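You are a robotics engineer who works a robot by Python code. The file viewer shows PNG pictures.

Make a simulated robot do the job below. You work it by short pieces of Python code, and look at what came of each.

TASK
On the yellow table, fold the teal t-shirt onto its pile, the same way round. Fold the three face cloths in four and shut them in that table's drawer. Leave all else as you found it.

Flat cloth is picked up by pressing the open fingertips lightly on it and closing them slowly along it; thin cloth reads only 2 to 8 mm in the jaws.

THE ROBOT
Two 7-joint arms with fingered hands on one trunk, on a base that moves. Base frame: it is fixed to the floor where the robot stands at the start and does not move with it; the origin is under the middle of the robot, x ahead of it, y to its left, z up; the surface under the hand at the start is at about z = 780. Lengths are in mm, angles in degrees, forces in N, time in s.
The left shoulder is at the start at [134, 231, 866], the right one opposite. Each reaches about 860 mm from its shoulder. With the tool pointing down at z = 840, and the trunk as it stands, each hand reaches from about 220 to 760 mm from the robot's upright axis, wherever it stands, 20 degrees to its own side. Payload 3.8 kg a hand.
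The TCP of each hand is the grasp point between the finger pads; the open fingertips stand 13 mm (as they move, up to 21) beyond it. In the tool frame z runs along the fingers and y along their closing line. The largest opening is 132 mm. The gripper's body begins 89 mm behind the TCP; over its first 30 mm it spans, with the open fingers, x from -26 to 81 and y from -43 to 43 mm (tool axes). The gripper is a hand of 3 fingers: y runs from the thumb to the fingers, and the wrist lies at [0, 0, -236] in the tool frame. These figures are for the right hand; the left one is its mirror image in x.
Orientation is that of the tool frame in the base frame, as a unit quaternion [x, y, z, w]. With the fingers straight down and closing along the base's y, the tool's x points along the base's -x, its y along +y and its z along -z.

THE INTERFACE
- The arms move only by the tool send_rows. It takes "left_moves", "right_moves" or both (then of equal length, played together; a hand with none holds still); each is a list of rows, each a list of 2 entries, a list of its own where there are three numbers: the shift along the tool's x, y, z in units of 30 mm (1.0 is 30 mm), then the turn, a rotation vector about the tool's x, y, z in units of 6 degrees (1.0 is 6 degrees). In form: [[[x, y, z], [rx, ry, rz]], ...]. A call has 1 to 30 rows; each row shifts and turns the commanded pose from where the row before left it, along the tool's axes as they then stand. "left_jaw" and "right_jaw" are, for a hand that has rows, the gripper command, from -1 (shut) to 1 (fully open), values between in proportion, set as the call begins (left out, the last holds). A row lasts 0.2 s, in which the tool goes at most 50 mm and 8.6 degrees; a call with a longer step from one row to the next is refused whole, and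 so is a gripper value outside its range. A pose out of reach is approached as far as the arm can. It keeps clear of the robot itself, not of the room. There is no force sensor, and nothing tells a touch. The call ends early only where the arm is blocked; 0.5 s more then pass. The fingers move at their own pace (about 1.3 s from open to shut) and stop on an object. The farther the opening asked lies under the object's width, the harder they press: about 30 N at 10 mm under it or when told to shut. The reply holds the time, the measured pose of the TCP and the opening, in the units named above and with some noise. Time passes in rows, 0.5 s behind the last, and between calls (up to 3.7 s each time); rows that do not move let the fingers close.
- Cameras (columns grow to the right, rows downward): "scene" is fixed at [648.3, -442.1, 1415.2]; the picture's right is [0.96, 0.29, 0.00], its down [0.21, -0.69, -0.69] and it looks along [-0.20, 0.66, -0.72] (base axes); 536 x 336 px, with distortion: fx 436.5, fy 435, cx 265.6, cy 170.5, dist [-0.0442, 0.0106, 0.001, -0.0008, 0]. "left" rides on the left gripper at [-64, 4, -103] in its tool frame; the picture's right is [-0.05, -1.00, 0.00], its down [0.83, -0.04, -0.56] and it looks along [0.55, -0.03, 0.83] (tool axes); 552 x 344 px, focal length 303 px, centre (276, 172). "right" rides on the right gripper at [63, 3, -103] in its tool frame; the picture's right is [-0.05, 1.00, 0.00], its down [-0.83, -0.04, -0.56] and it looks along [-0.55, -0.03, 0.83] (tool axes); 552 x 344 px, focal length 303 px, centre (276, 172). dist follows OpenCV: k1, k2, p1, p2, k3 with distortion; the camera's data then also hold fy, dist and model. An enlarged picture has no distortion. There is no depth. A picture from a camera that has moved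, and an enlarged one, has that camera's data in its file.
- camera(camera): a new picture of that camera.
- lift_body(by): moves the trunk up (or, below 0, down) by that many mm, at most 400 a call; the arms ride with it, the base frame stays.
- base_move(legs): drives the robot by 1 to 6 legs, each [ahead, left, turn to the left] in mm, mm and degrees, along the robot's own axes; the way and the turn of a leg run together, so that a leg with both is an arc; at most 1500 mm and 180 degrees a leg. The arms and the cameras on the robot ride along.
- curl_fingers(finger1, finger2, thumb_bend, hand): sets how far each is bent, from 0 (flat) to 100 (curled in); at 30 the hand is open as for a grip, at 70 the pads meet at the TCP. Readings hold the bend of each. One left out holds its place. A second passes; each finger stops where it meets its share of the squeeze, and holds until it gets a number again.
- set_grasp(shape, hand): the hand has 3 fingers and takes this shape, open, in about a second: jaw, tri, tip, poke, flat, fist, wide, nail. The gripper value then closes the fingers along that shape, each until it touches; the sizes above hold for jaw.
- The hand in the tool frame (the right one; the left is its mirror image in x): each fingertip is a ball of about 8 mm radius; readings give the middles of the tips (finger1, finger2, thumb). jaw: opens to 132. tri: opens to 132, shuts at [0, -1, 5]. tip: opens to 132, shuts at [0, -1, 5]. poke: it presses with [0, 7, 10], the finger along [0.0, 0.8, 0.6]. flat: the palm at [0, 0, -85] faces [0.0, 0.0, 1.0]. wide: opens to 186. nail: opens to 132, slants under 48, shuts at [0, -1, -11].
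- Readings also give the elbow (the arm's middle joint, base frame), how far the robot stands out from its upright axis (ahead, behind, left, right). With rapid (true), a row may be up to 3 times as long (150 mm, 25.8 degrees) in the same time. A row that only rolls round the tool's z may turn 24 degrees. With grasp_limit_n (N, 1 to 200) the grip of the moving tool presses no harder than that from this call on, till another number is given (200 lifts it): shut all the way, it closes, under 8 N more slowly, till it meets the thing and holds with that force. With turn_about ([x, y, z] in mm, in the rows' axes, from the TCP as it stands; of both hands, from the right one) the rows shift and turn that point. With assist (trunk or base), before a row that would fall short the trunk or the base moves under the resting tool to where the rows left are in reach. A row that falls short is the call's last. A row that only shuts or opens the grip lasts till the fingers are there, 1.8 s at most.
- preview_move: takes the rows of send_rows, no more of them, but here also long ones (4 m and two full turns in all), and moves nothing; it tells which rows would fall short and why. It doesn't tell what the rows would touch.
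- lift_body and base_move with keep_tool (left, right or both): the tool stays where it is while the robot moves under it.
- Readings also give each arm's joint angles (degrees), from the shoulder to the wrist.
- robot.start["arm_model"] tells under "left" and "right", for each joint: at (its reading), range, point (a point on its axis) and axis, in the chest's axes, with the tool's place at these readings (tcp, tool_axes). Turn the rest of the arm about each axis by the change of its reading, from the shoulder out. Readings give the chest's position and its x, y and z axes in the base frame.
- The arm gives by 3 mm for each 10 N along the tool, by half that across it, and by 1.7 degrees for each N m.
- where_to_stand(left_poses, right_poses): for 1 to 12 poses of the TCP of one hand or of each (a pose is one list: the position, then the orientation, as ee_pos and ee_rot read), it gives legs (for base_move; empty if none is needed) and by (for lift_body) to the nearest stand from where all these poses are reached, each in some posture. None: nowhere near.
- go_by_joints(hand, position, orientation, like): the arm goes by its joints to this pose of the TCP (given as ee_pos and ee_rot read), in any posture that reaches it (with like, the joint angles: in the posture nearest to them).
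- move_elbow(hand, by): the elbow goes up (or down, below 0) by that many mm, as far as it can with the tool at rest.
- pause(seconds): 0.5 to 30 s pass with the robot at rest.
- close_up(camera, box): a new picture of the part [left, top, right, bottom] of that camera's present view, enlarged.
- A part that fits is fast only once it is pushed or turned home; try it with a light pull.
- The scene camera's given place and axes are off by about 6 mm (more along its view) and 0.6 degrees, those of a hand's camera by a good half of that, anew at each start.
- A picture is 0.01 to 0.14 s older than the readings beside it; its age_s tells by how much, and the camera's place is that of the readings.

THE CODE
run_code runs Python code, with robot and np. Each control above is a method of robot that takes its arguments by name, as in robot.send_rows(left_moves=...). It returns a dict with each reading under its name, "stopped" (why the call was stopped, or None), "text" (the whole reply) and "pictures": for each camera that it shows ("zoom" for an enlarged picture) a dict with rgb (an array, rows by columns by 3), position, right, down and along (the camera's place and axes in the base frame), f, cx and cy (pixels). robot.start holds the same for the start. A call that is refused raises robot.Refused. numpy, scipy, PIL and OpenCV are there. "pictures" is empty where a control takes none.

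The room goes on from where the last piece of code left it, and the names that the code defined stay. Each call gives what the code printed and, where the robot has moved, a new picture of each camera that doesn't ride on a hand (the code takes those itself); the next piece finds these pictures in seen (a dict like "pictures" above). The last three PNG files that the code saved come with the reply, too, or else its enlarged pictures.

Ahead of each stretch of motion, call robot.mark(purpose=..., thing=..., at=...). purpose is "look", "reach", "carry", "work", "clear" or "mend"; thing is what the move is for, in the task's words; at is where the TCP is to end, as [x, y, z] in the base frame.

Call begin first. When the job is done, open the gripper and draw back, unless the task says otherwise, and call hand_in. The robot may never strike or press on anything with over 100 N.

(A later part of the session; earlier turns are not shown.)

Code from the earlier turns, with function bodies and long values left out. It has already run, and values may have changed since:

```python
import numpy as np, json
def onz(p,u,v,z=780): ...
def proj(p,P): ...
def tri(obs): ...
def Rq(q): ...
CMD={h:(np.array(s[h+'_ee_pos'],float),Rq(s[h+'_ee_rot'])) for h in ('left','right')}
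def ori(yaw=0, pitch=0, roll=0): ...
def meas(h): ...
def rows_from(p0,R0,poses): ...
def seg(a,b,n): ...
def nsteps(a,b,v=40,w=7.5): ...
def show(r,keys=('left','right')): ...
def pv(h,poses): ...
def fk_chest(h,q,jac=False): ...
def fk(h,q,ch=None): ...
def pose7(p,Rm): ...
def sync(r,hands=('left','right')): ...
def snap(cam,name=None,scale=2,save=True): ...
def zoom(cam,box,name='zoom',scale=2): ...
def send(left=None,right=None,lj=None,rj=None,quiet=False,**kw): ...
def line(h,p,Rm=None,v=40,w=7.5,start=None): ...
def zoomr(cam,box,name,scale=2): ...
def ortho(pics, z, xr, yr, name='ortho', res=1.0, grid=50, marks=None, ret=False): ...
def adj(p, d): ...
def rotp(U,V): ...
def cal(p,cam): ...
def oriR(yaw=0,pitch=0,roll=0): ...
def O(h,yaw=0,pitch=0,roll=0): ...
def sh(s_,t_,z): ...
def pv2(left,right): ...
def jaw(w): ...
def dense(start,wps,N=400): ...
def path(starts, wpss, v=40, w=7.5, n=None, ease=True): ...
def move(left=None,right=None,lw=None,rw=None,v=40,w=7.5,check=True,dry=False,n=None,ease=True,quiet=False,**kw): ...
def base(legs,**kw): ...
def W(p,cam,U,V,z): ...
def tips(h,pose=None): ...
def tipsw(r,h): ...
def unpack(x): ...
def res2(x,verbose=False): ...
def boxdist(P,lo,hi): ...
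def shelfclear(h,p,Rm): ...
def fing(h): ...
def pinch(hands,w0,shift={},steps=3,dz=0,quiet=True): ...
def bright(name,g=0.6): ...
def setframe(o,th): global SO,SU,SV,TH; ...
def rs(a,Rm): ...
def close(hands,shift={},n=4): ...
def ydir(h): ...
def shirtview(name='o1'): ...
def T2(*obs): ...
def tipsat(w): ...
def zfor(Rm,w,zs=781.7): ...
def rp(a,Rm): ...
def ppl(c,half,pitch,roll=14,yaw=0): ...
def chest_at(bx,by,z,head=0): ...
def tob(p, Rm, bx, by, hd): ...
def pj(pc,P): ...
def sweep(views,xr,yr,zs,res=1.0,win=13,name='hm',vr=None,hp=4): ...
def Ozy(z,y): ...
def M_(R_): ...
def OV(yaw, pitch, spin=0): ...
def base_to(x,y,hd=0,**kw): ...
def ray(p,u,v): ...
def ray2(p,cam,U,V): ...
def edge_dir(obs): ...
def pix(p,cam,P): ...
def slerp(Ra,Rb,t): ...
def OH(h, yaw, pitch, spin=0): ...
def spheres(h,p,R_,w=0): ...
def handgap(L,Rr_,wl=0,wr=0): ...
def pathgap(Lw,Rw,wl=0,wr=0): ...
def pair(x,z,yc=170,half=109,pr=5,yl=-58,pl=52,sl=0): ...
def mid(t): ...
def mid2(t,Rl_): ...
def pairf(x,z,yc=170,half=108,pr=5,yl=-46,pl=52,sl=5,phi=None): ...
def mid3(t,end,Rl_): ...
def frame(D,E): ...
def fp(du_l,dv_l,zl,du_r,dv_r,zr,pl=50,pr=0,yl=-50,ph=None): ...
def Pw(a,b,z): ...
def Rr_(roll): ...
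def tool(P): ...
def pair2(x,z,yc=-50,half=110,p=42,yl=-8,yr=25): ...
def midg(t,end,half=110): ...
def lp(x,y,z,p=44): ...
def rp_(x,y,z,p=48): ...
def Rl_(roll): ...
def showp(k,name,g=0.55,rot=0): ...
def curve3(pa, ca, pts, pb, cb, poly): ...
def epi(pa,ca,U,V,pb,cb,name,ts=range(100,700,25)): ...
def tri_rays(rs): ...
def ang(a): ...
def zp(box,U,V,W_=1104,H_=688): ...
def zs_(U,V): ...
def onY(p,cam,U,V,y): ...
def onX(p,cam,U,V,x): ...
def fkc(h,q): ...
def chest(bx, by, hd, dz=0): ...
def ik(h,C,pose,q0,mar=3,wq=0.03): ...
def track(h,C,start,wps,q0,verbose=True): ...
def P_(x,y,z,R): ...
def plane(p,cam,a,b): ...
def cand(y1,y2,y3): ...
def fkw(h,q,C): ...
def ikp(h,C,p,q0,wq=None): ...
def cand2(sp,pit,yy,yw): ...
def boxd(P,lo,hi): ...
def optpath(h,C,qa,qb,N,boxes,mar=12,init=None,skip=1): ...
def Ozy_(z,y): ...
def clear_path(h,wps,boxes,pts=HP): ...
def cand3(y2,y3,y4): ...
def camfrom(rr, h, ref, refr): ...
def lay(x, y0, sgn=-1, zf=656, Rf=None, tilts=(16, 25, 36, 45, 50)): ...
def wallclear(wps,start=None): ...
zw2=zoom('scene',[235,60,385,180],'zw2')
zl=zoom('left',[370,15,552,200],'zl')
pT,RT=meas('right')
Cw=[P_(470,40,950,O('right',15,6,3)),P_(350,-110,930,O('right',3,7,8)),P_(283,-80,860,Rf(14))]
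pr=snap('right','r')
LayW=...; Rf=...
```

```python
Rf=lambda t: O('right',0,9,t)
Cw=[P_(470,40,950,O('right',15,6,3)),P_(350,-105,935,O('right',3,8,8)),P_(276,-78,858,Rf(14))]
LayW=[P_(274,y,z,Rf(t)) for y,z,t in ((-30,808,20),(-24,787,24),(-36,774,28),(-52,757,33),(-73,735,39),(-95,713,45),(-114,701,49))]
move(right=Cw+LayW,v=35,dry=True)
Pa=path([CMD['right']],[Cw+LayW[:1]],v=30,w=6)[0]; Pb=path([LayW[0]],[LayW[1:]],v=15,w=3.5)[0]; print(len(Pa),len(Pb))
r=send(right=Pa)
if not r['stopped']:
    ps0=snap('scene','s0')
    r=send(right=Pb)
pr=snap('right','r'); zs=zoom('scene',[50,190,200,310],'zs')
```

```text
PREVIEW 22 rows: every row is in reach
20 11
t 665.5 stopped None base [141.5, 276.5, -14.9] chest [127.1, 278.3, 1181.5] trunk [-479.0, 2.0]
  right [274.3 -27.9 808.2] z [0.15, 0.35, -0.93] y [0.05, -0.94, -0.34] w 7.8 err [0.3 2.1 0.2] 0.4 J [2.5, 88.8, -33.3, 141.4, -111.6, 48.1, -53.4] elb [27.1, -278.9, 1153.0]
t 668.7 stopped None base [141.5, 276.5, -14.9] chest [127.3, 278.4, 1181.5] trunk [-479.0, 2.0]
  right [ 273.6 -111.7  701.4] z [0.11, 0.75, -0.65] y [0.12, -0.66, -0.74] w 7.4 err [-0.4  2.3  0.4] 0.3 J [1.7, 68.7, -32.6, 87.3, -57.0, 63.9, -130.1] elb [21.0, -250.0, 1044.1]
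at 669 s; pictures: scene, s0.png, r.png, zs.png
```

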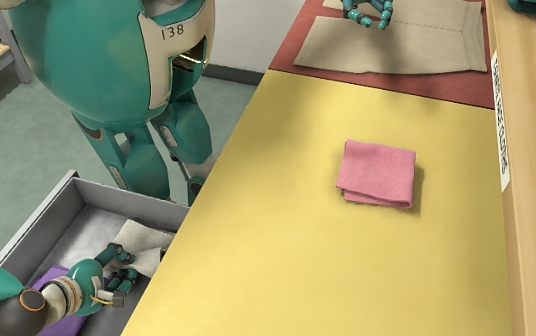

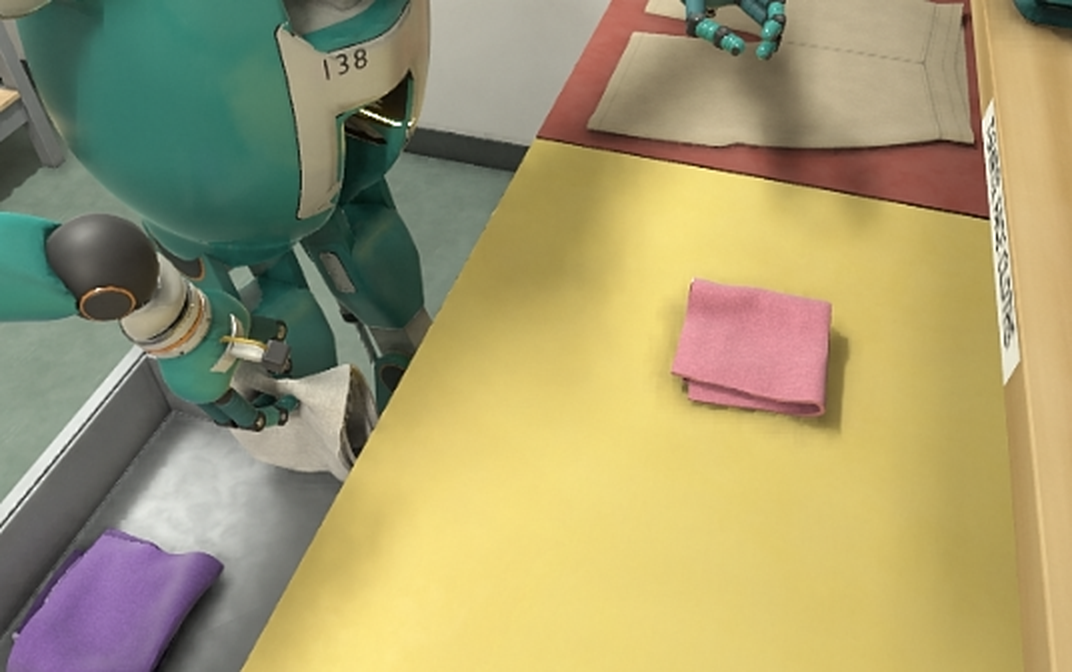

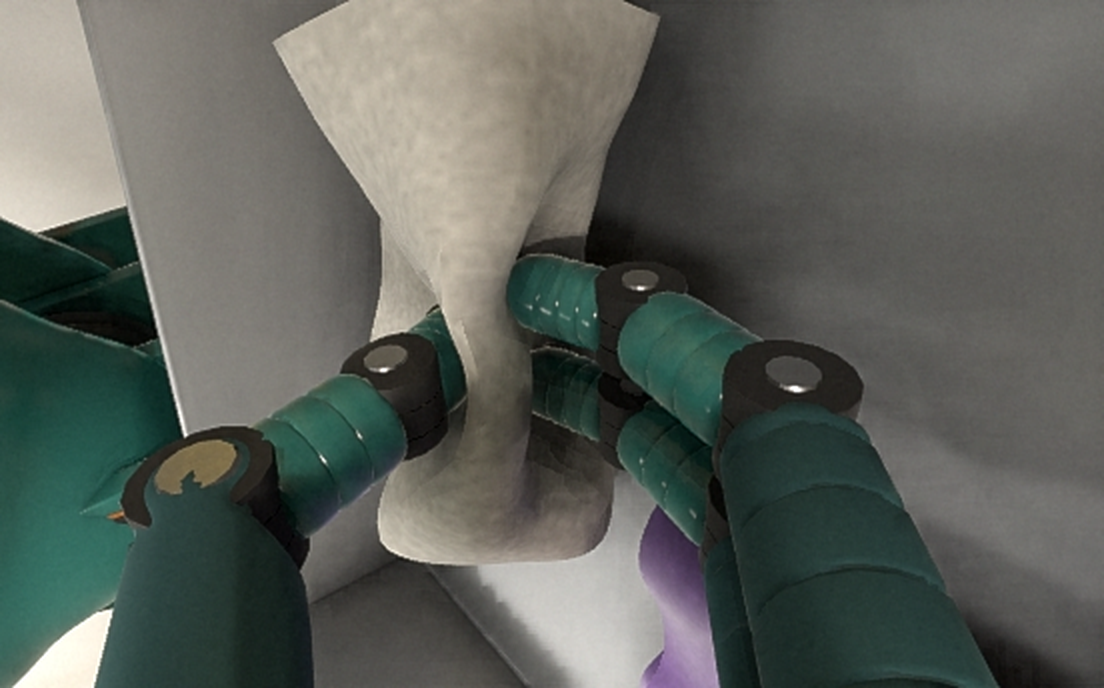

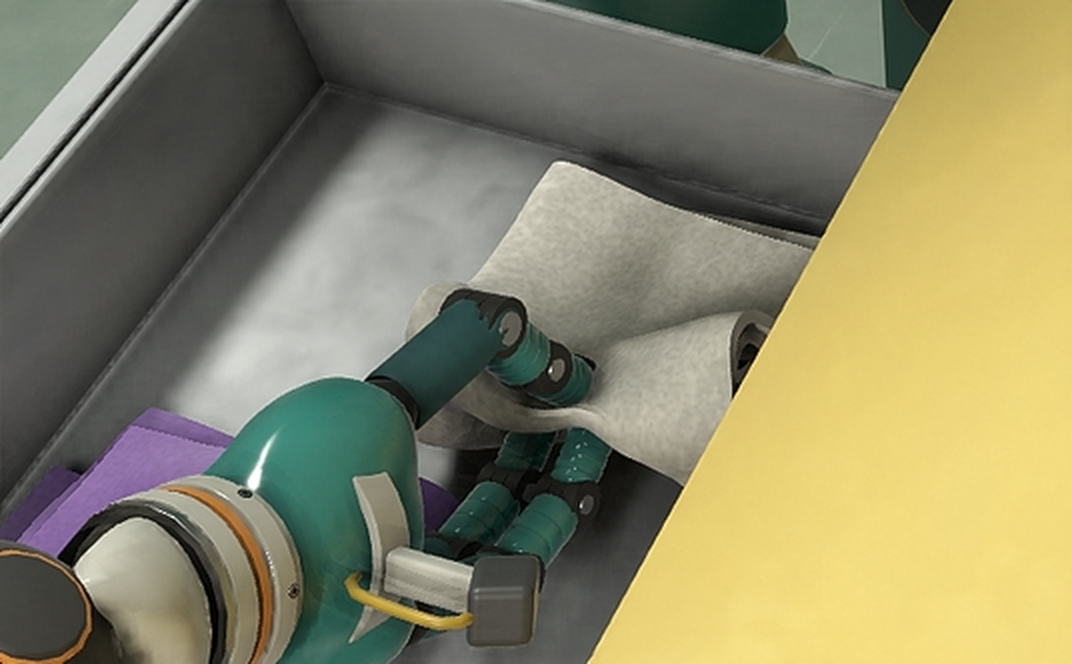

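```python
robot.mark(purpose='clear',thing='white face cloth',at=[270,-190,830])
S0=P_(274,-116,704,Rf(48))
Out=[P_(274,-130,708,Rf(47)),P_(274,-152,722,Rf(45)),P_(272,-172,752,Rf(38)),P_(268,-182,830,Rf(22))]
print(wallclear([S0]+Out)); P=path([S0],[Out],v=15,w=4.5)[0]; print(pv2(None,[S0]+P))
r=send(right=[S0]*3+P,rj=jaw(32))
pr=snap('right','r'); zs=zoom('scene',[50,190,200,310],'zs')
```

```text
[ 97. 108. 118.  11.  10.]
every row is in reach
t 672.2 stopped None base [141.5, 276.5, -14.9] chest [127.2, 278.3, 1181.5] trunk [-479.0, 2.0]
  right [ 267.1 -180.3  829.5] z [0.15, 0.38, -0.91] y [0.06, -0.93, -0.37] w 30.8 err [-0.9  1.7 -0.5] 0.2 J [-19.4, 111.6, -18.9, 117.7, -50.7, 33.7, -115.7] elb [42.1, -267.0, 1276.0]
at 672 s; pictures: scene, r.png, zs.png
```

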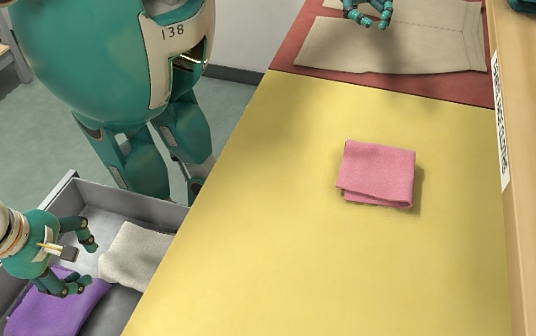

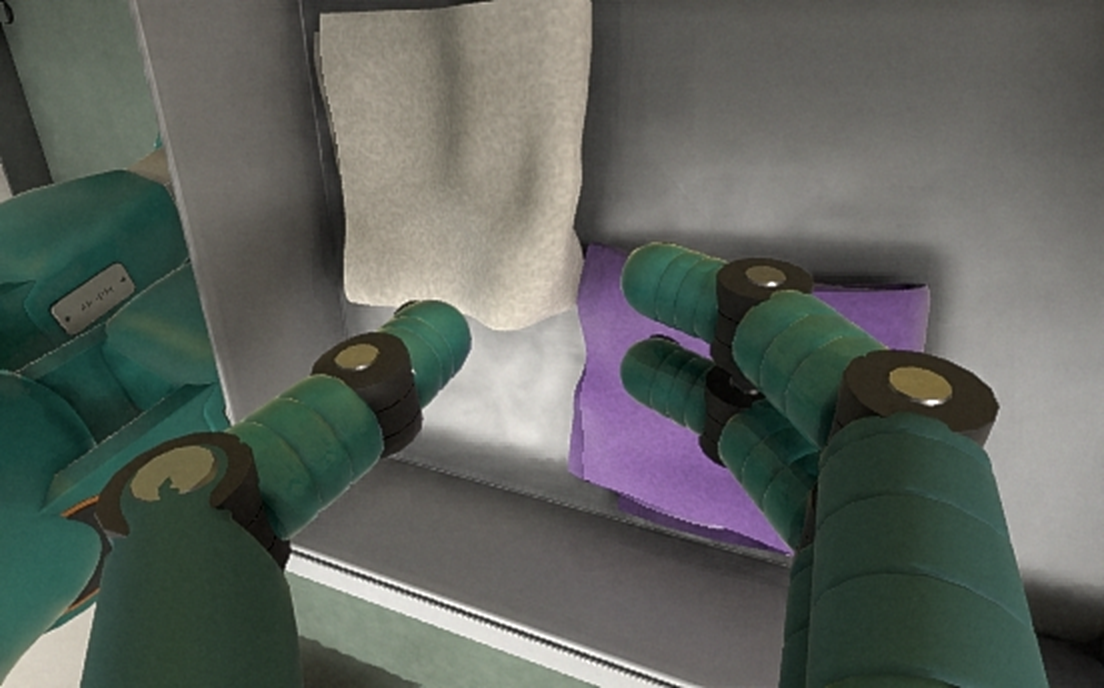

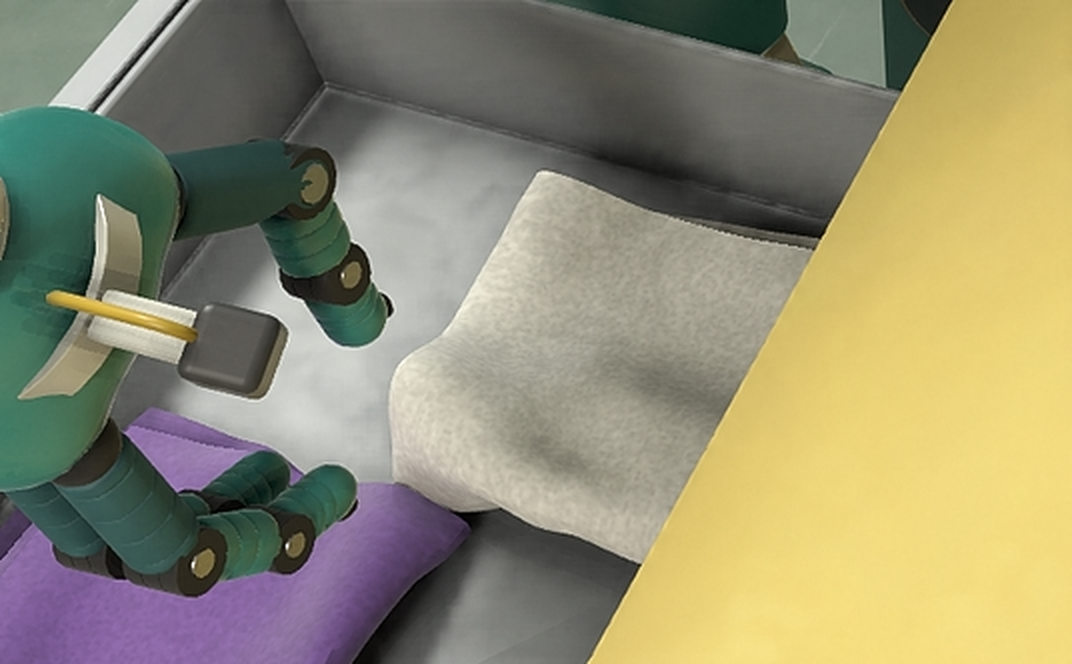

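```python
zr=zoom('right',[265,190,425,290],'zr'); bright('zr',0.6)
zr2=zoom('right',[140,0,310,170],'zr2'); bright('zr2',0.7)
for nm,U,V,z in [('w top far',321,14,678),('w low far',315,33,664),('w near end',347,302,685),('w roll far',592,5,685),('w roll near',578,305,685),('p top inner',569,470,672),('p top outer',585,478,678),('p lower',619,510,662),('p fold',590,244,685),('p roll',929,287,690)]:
    print(nm,np.round(W(pr,'right',U,V,z)))
zp_=zoom('scene',[325,128,435,215],'zp')
```

```text
w top far [339.  -3. 678.]
w low far [332.  14. 664.]
w near end [197.  -1. 685.]
w roll far [ 340. -140.  685.]
w roll near [ 216. -138.  685.]
p top inner [ 110. -131.  672.]
p top outer [ 112. -143.  678.]
p lower [  82. -159.  662.]
p fold [ 246. -143.  685.]
p roll [ 246. -276.  690.]
at 672 s; pictures: zr.png, zr2.png, zp.png
```

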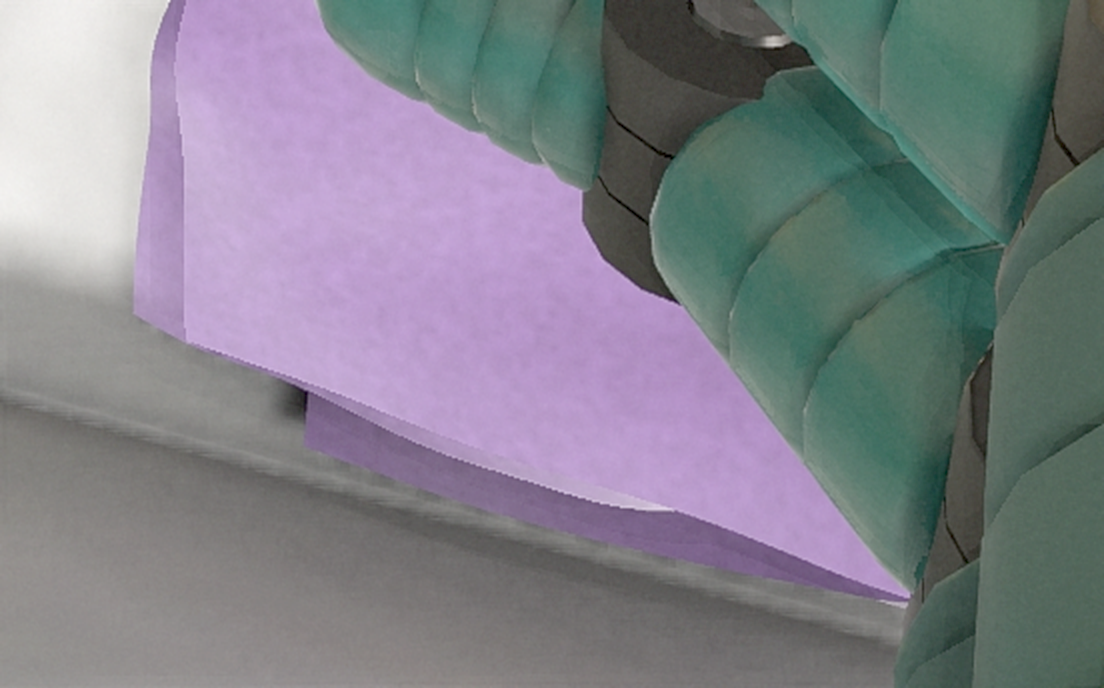

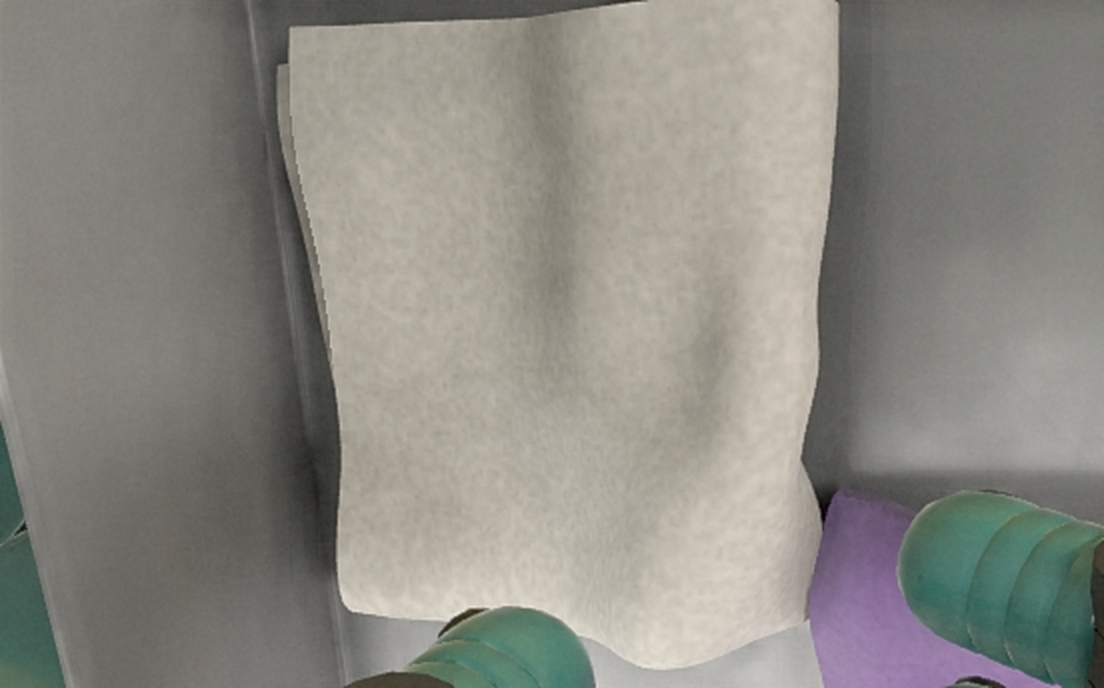

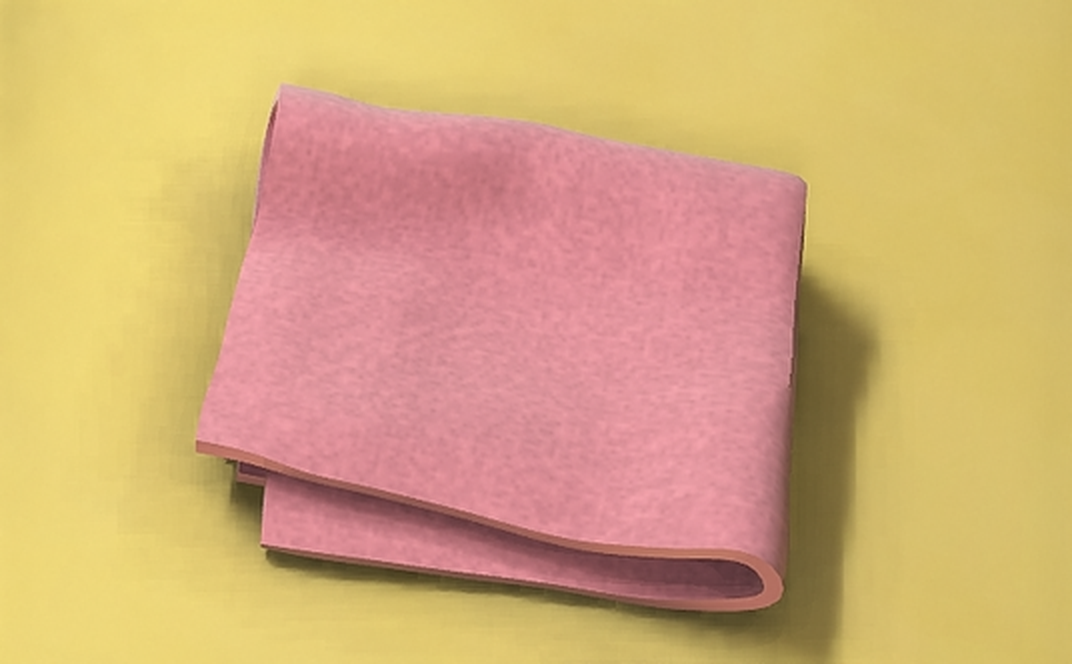

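```python
for nm,U,V,z in [('top outer',198,445,800),('top inner',263,545,789),('lower',237,478,784),('fold end',782,592,797),('roll near top',281,87,815),('roll far top',806,180,815),('roll far low',800,255,797)]: print(nm,np.round(W(zp_,'scene',U,V,z)))
robot.mark(purpose='reach',thing='pink face cloth',at=[674,226,803])
Rk=O('right',0,15,-18)
Pw=[P_(370,-110,880,O('right',0,10,12)),P_(530,80,895,O('right',0,13,-4)),P_(660,222,880,Rk)]
r=move(right=Pw,v=42,rw=38)
pr=snap('right','r'); ps=snap('scene','s'); pl=snap('left','l')
```

```text
top outer [607. 110. 800.]
top inner [628.  92. 789.]
lower [618. 116. 784.]
fold end [750. 107. 797.]
roll near top [605. 230. 815.]
roll far top [743. 234. 815.]
roll far low [747. 225. 797.]
t 675.7 stopped None base [141.5, 276.5, -14.9] chest [126.5, 278.0, 1181.8] trunk [-479.0, 2.0]
  right [661.  223.6 880.8] z [0.25, -0.31, -0.92] y [-0.08, -0.95, 0.3] w 36.7 err [1.  1.6 0.8] 0.2 J [87.4, 2.4, -70.3, 59.2, -127.0, 95.3, -30.1] elb [419.9, 61.0, 1118.9]
at 676 s; pictures: scene, r.png, s.png, l.png
```

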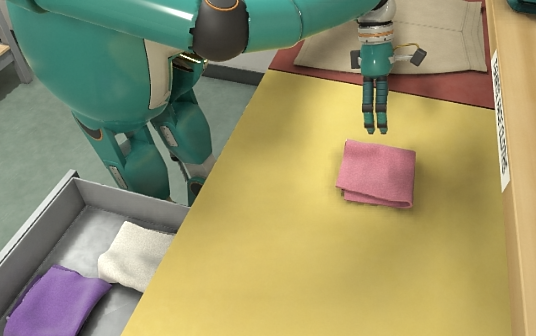

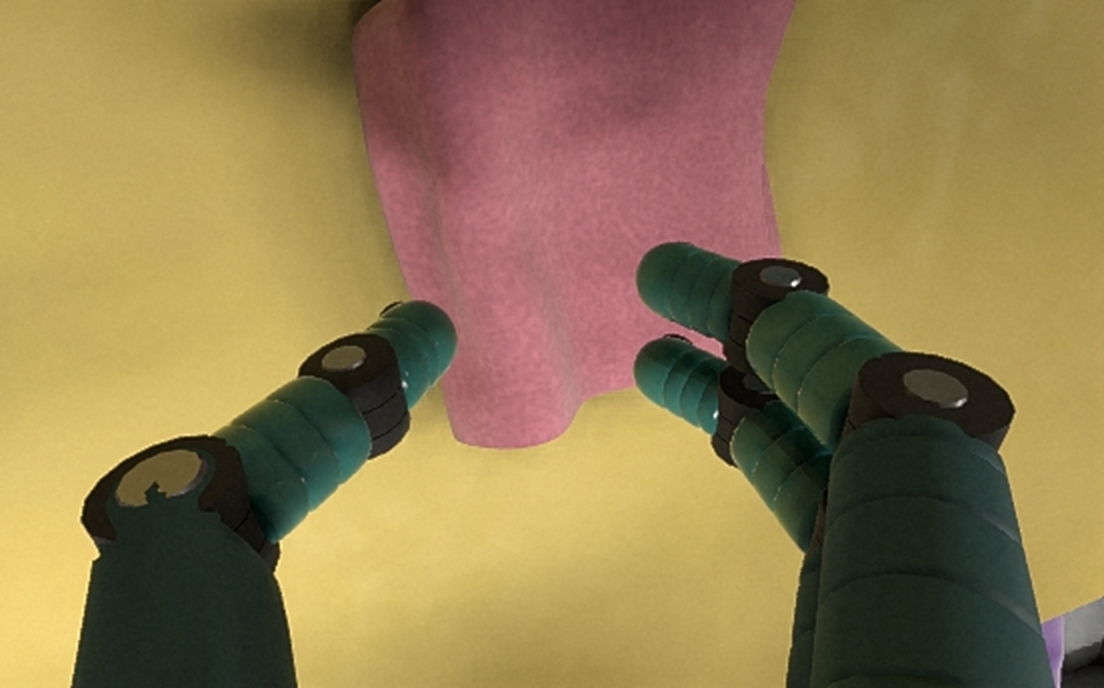

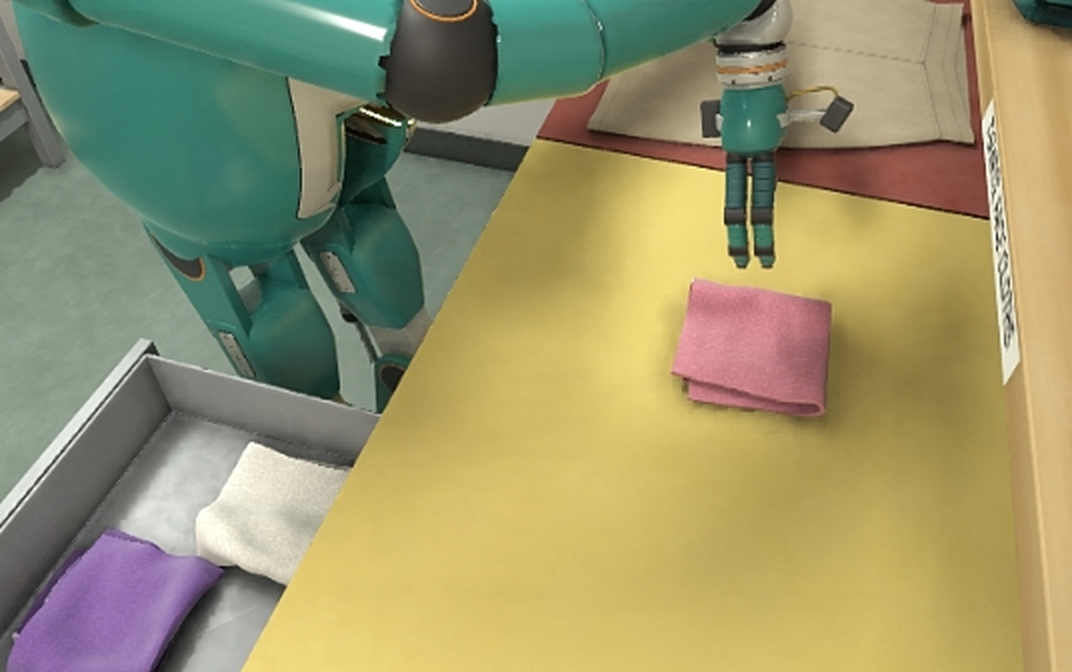

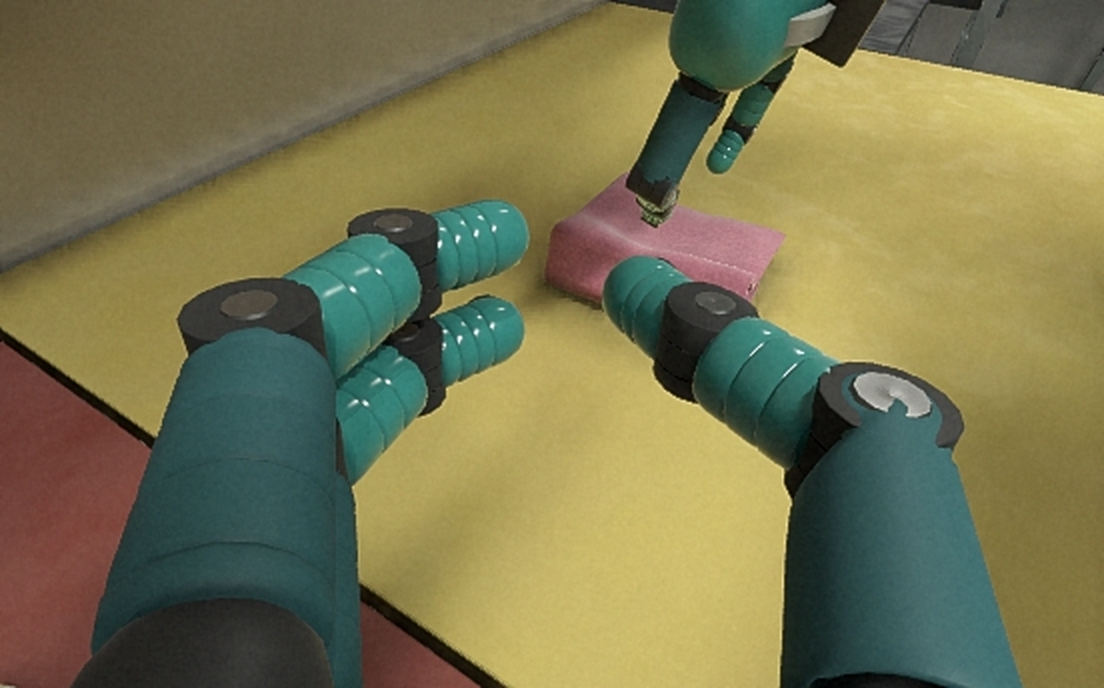

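```python
print([np.round(W(pr,'right',U,V,792)) for U,V in [(452,432),(403,290),(370,160),(353,40)]])
print('far low',T2((pr,'right',353,38),(pl,'left',545,277)))
print('near top',T2((pr,'right',535,446),(zp_,'scene',281,87)), T2((pr,'right',535,446),(pl,'left',753,272)))
print('far top',T2((pl,'left',553,228),(zp_,'scene',806,180)))
print([np.round(W(pr,'right',U,V,795)) for U,V in [(795,5),(764,130),(780,250)]])
```

```text
[array([603., 242., 792.]), array([659., 248., 792.]), array([701., 249., 792.]), array([735., 247., 792.])]
far low (array([732. , 245.9, 801.6]), [2.0669983411749313, 2.066998341175079])
near top (array([606.2, 218.2, 825. ]), [0.1734243359196145, 0.1734243359196162]) (array([608.5, 218.3, 837.8]), [4.753893146502365, 4.753893146502262])
far top (array([740.4, 221.8, 825. ]), [1.1759398124676348, 1.1759398124677813])
[array([733.,  95., 795.]), array([692., 108., 795.]), array([646., 102., 795.])]
at 676 s; pictures: none, as the robot has not moved
```

```python
Rk=O('right',5,14,-19); Tk=np.array([674,232.5,805.])
print(np.round(Rk.as_matrix(),2))
r=move(right=[(Tk+[-4,1,38],Rk),(Tk,Rk)],v=14,rw=36)
print(np.round(tips('right'),1))
pr=snap('right','r'); zp2=zoom('scene',[325,110,445,215],'zp2')
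```

```text
[[ 1.   0.   0.3]
 [ 0.1 -0.9 -0.3]
 [ 0.2  0.3 -0.9]]
t 677.4 stopped None base [141.5, 276.5, -14.9] chest [126.5, 278.0, 1181.9] trunk [-479.0, 2.0]
  right [674.3 234.  805.6] z [0.25, -0.31, -0.92] y [-0.0, -0.95, 0.32] w 35.1 err [0.3 1.5 0.6] 0.4 J [84.1, -6.2, -75.3, 41.9, -128.8, 83.4, -39.0] elb [405.9, 104.0, 1090.0]
[[687.5 208.7 811.9]
 [664.1 207.2 806.7]
 [675.2 258.6 793. ]]
at 677 s; pictures: scene, r.png, zp2.png
```

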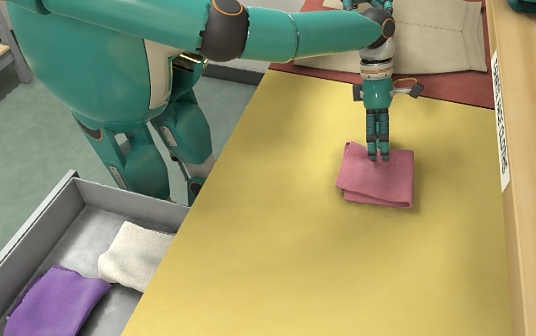

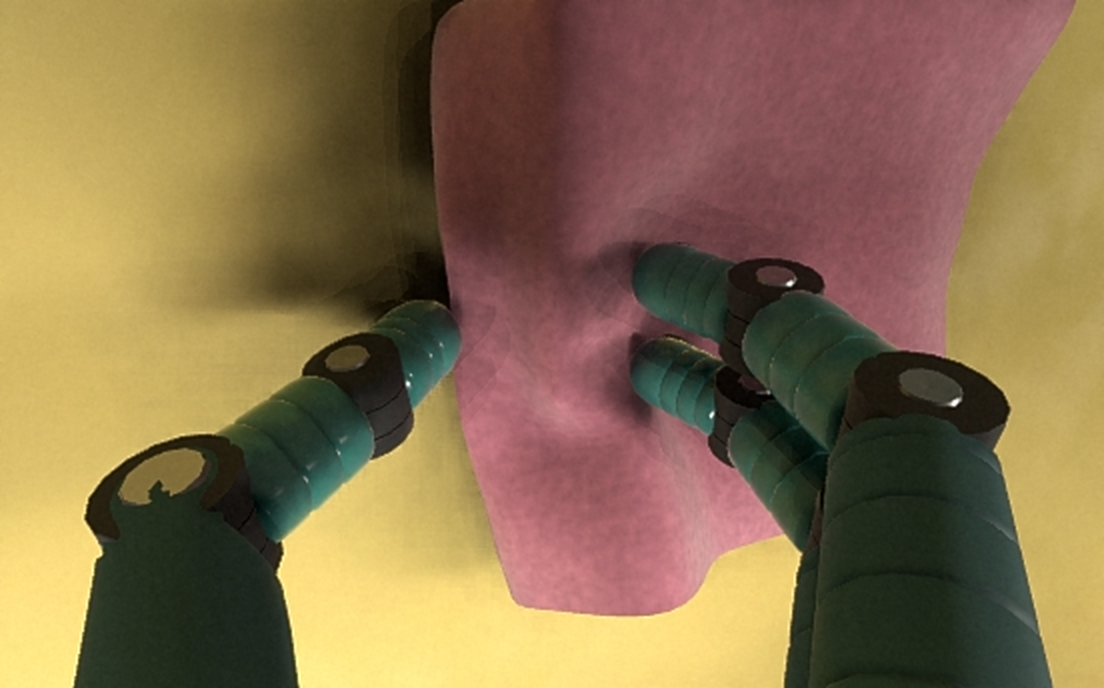

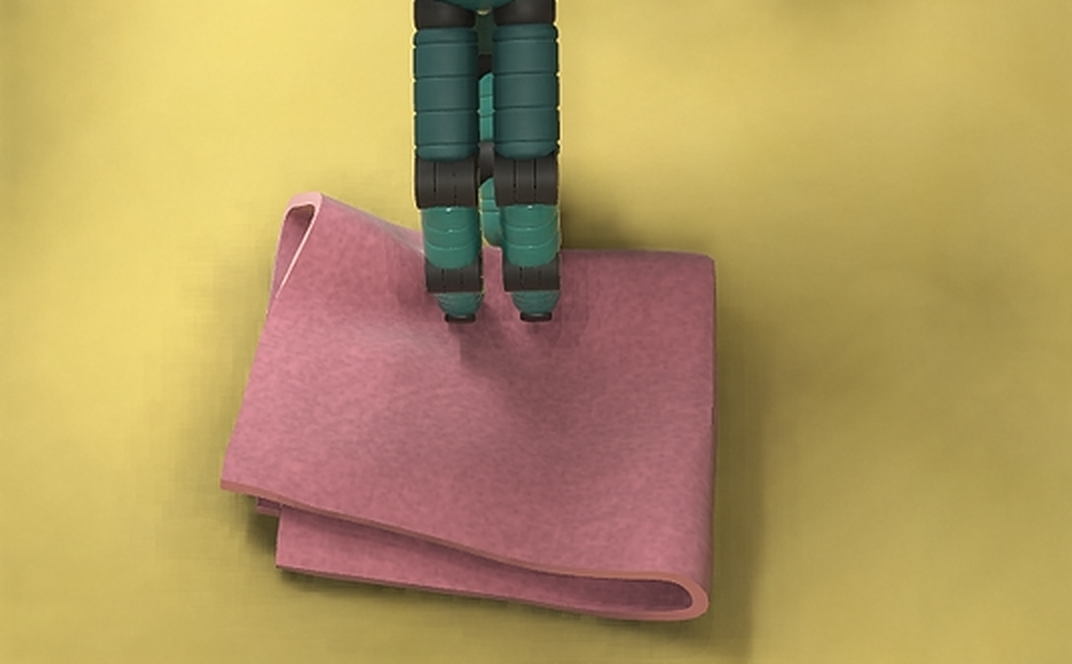

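```python
r=send(right=[(Tk+[0,0,-2],Rk)]*8,rj=-1)
print(fing('right')); pr=snap('right','r0')
robot.mark(purpose='carry',thing='pink face cloth',at=[292,-272,700])
r=move(right=[(Tk+[-1,-2,8],Rk),(Tk+[-12,-22,60],O('right',5,13,-12)),(Tk+[-60,-30,150],O('right',5,12,-3))],v=15,w=3)
print(fing('right'))
pr=snap('right','r'); zp2=zoom('scene',[285,50,435,170],'zp2'); pl=snap('left','l')
```

```text
t 679.4 stopped None base [141.5, 276.5, -14.9] chest [126.3, 277.9, 1181.8] trunk [-479.0, 2.0]
  right [674.3 233.8 805.2] z [0.25, -0.31, -0.92] y [-0.0, -0.95, 0.32] w 0.4 err [0.3 1.3 2.2] 0.4 J [84.1, -6.3, -75.4, 41.8, -128.9, 83.4, -38.9] elb [405.9, 104.0, 1090.0]
([[12.2, 9.8, 6.0], [-11.7, 13.1, 5.5], [-0.2, -3.6, 3.1]], [68.0, 67.0, 70.0])
t 682.5 stopped None base [141.5, 276.5, -14.9] chest [126.7, 278.1, 1181.8] trunk [-479.0, 2.0]
  right [614.6 203.5 955.9] z [0.22, -0.04, -0.98] y [0.07, -1.0, 0.05] w 0.0 err [0.6 1.  0.9] 0.5 J [83.6, 19.7, -58.1, 87.4, -116.3, 99.1, -31.9] elb [413.8, -39.9, 1128.2]
([[12.2, 9.8, 6.0], [-12.1, 10.4, 3.6], [0.4, -4.7, 3.0]], [69.0, 68.0, 70.0])
at 684 s; pictures: scene, r.png, zp2.png, l.png
```

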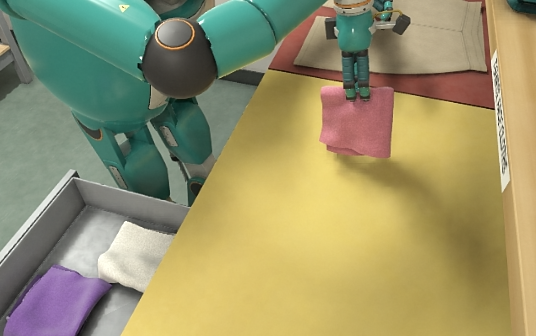

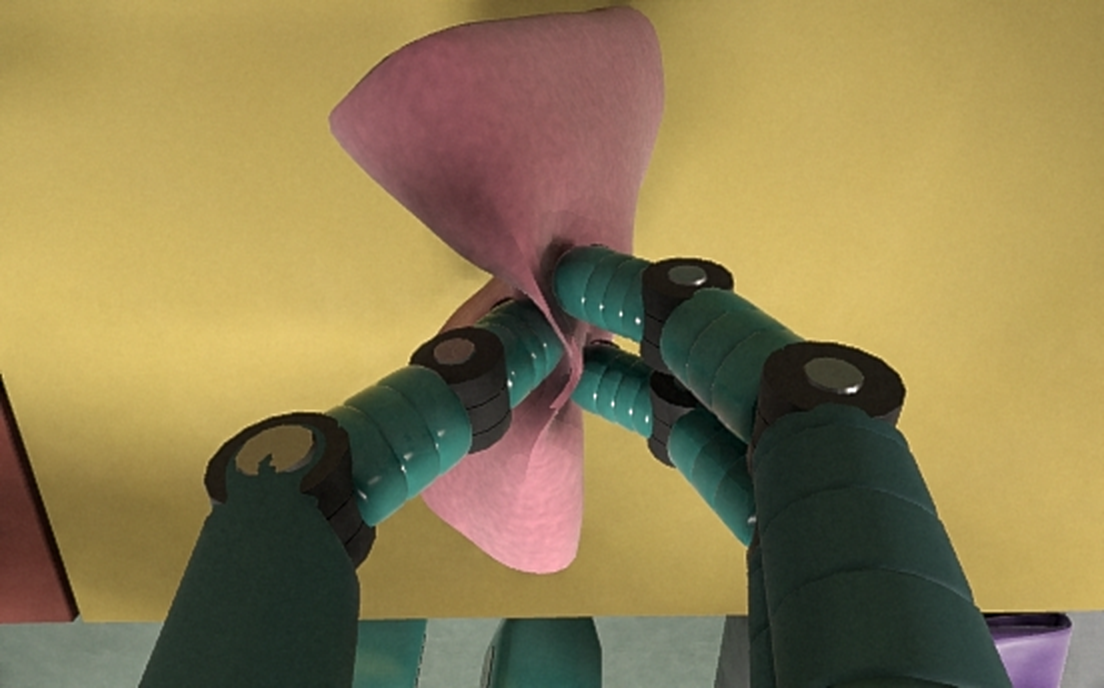

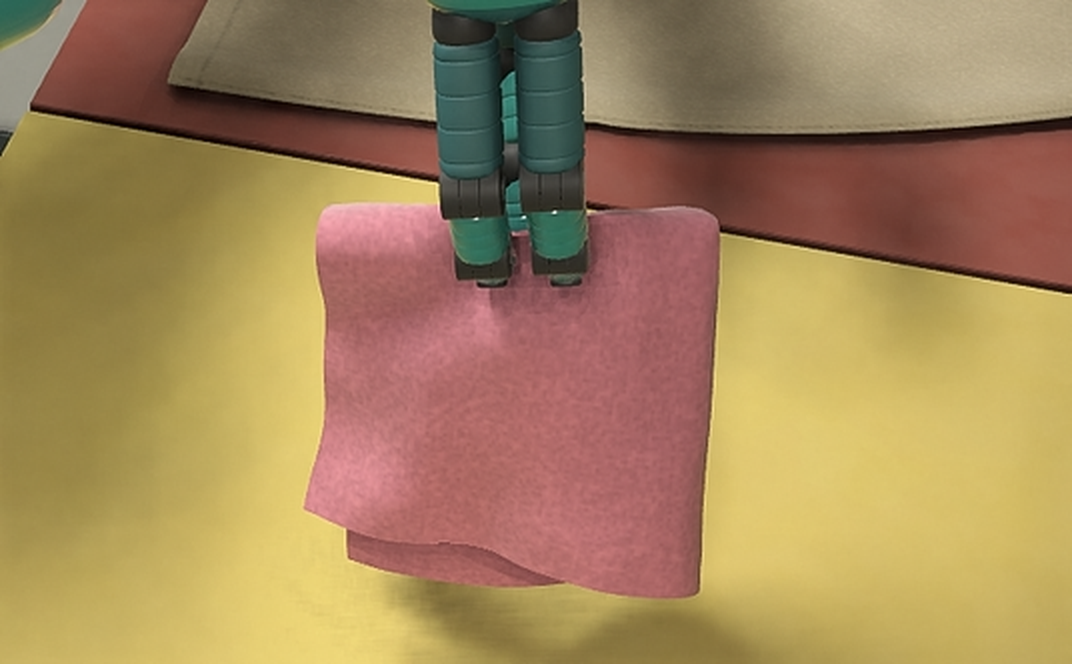

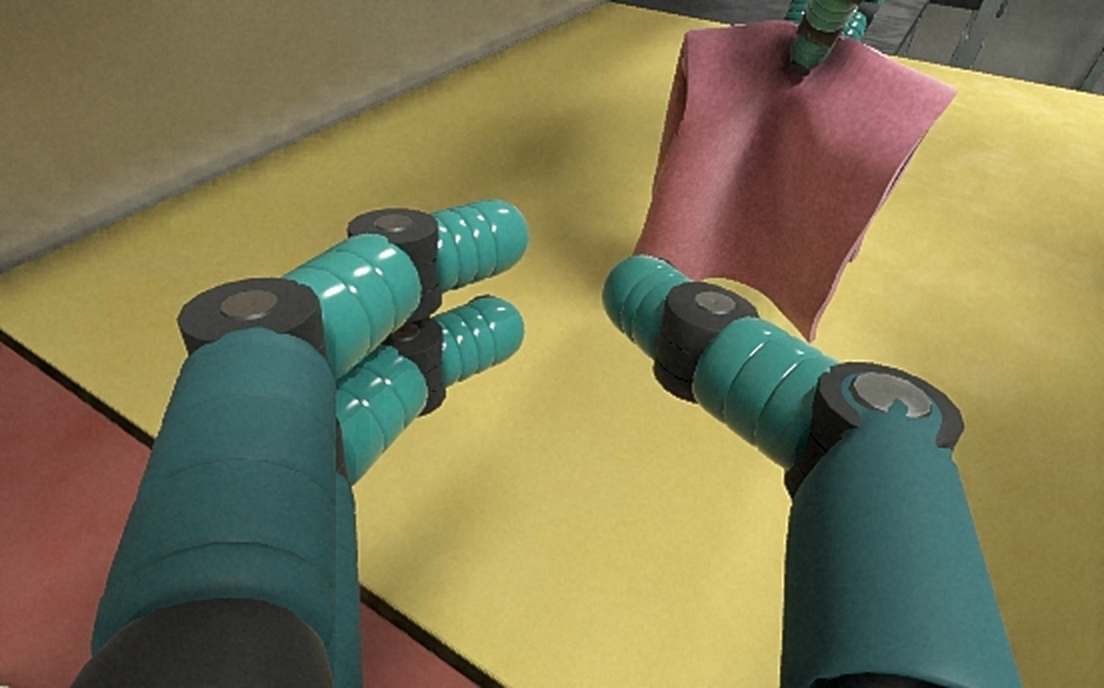

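```python
pT,RT=meas('right')
pl=snap('left','l',save=False); zl=zoom('left',[300,0,500,190],'zl'); zp2=zoom('scene',[285,50,435,170],'zp2')
def onTy(p,cam,U,V,ty):
    o,d=ray2(p,cam,U,V); n=np.array([-0.087,0.996,0]); t=((pT+n*ty-o)@n)/(d@n); return np.round(o+d*t-pT)
for ty in (-25,-10): print(ty,'top outer',onTy(zp2,'scene',305,509,ty),'inner',onTy(zp2,'scene',348,558,ty),'fold end',onTy(zp2,'scene',699,593,ty))
for ty in (10,25): print(ty,'lower outer',onTy(pl,'left',812,340,ty),'lower fold',onTy(pl,'left',634,258,ty))
Rf=lambda t,p=13: O('right',0,p,t)
Cp_=[P_(500,20,960,O('right',3,12,0)),P_(380,-200,945,Rf(0)),P_(288,-320,900,Rf(-8)),P_(284,-348,825,Rf(-15))]
LayK=[P_(x,y,z,Rf(t,p)) for x,y,z,t,p in ((284,-352,797,-19,13),(284,-342,778,-22,13),(285,-328,759,-25,13),(287,-310,737,-28,14),(290,-290,715,-31,15),(292,-270,701,-34,16))]
print(wallclear(Cp_+LayK)); move(right=Cp_+LayK,v=35,dry=True)
```

```text
-25 top outer [ -58.  -30. -111.] inner [ -41.  -29. -132.] fold end [  81.  -18. -125.]
-10 top outer [ -60.  -15. -125.] inner [ -43.  -14. -146.] fold end [  82.   -3. -139.]
10 lower outer [ -55.    5. -153.] lower fold [  64.   16. -133.]
25 lower outer [ -55.   20. -142.] lower fold [  59.   30. -123.]
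[ 32. 154. 123.   6.  12.]
PREVIEW 26 rows: right hand would fall short: row 25, 26 (row 25: joint 5 at its end (1 is at the shoulder); short by 13.0 mm and 2.0 degrees; another posture of the arm reaches the last pose; with assist the robot looks for a place from which the rows are in reach)
at 685 s; pictures: scene, zl.png, zp2.png
```

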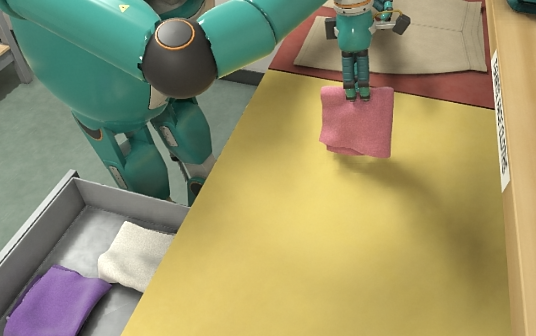

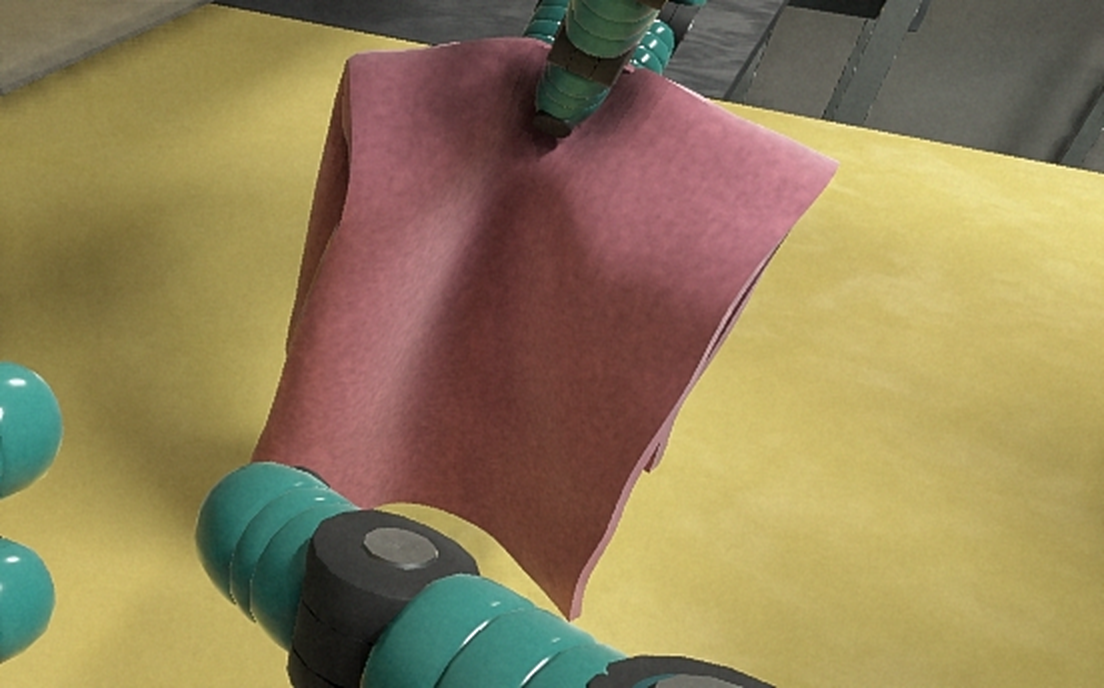

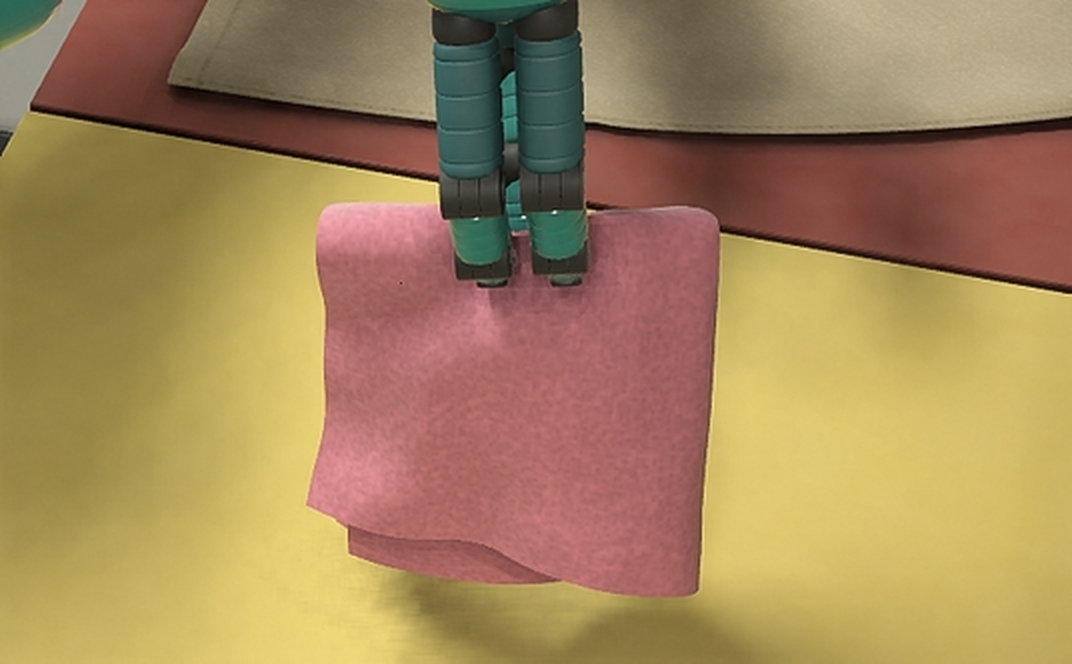

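```python
def layk(tf,pf,x0=274,x1=284):
    ts=np.linspace(-16,tf,6); ps_=np.linspace(10,pf,6); xs=np.interp(np.arange(6),[0,2,5],[x0,x0,x1])
    return [P_(x,y,z,Rf(t,p)) for x,(y,z),t,p in zip(xs,((-352,812),(-343,792),(-329,769),(-310,742),(-288,716),(-265,699)),ts,ps_)]
Cp_=[P_(500,20,970,O('right',3,11,0)),P_(380,-200,965,Rf(0,10)),P_(278,-318,925,Rf(-7,10)),P_(274,-348,845,Rf(-13,10))]
for a in ((-32,12),(-28,12),(-25,12),(-28,16),(-22,12)):
    LayK=layk(*a); print(a,wallclear(Cp_+LayK),end=' '); move(right=Cp_+LayK+[P_(284,-235,712,LayK[-1][1]),P_(280,-215,770,Rf(-15,10))],v=35,dry=True)
```

```text
(-32, 12) [ 37. 161. 122.   8.  10.] PREVIEW 30 rows: right hand would fall short: row 26, 27 (row 26: joint 5 at its end (1 is at the shoulder); short by 5.0 mm and 1.0 degrees; another posture of the arm reaches the last pose; with assist the robot looks for a place from which the rows are in reach)
(-28, 12) [ 37. 175. 122.  10.  12.] PREVIEW 30 rows: every row is in reach
(-25, 12) [ 37. 185. 122.  11.  13.] PREVIEW 30 rows: every row is in reach
(-28, 16) [ 37. 173. 115.  17.  12.] PREVIEW 30 rows: right hand would fall short: row 27 (row 27: joint 5 at its end (1 is at the shoulder); short by 30.0 mm and 2.0 degrees; another posture of the arm reaches the last pose; with assist the robot looks for a place from which the rows are in reach)
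(-22, 12) [ 36. 194. 122.  13.  14.] PREVIEW 30 rows: every row is in reach
at 685 s; pictures: scene
```

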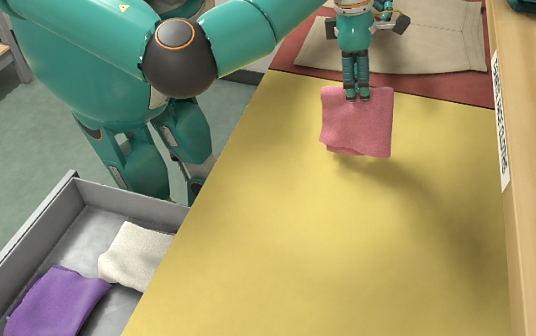

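```python
def layk(tf,pf,x0=274,x1=285):
    ts=np.linspace(-15,tf,6); ps_=np.linspace(10,pf,6); xs=np.interp(np.arange(6),[0,2,5],[x0,x0,x1])
    return [P_(x,y,z,Rf(t,p)) for x,(y,z),t,p in zip(xs,((-362,814),(-349,795),(-329,772),(-303,744),(-274,717),(-246,700)),ts,ps_)]
Cp_=[P_(500,20,970,O('right',3,11,0)),P_(380,-200,965,Rf(0,10)),P_(278,-322,925,Rf(-7,10)),P_(274,-356,850,Rf(-12,10))]
LayK=layk(-27,12); print(wallclear(Cp_+LayK))
Pa=path([CMD['right']],[Cp_+LayK[:1]],v=28,w=6)[0]; Pb=path([LayK[0]],[LayK[1:]],v=16,w=3.5)[0]; print(len(Pa),len(Pb))
t=pv2(None,(Pa+Pb)[1::2]+[Pb[-1]]); print(t)
if 'every row' in t and len(Pa)<=30:
    r=send(right=Pa)
    if not r['stopped']:
        ps0=snap('scene','s0'); r=send(right=Pb)
    pr=snap('right','r')
```

```text
[ 37. 162. 123.  10.  13.]
28 12
every row is in reach
t 690.5 stopped None base [141.5, 276.5, -14.9] chest [126.2, 278.0, 1182.1] trunk [-479.0, 2.0]
  right [ 273.5 -361.   813.7] z [0.17, -0.26, -0.95] y [-0.05, -0.97, 0.25] w 0.0 err [-0.5  1.  -0.3] 0.3 J [15.6, 109.0, -54.4, 112.6, -114.6, 33.7, -66.2] elb [38.0, -271.0, 1263.0]
t 693.7 stopped None base [141.5, 276.5, -14.9] chest [126.8, 278.0, 1181.7] trunk [-479.0, 2.0]
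  right [ 284.8 -244.4  699.9] z [0.19, -0.45, -0.87] y [-0.1, -0.89, 0.44] w 0.0 err [-0.2  1.6 -0.1] 0.4 J [13.5, 78.9, -58.2, 120.8, -163.8, 68.3, -31.2] elb [52.1, -273.1, 1092.9]
at 694 s; pictures: scene, s0.png, r.png
```

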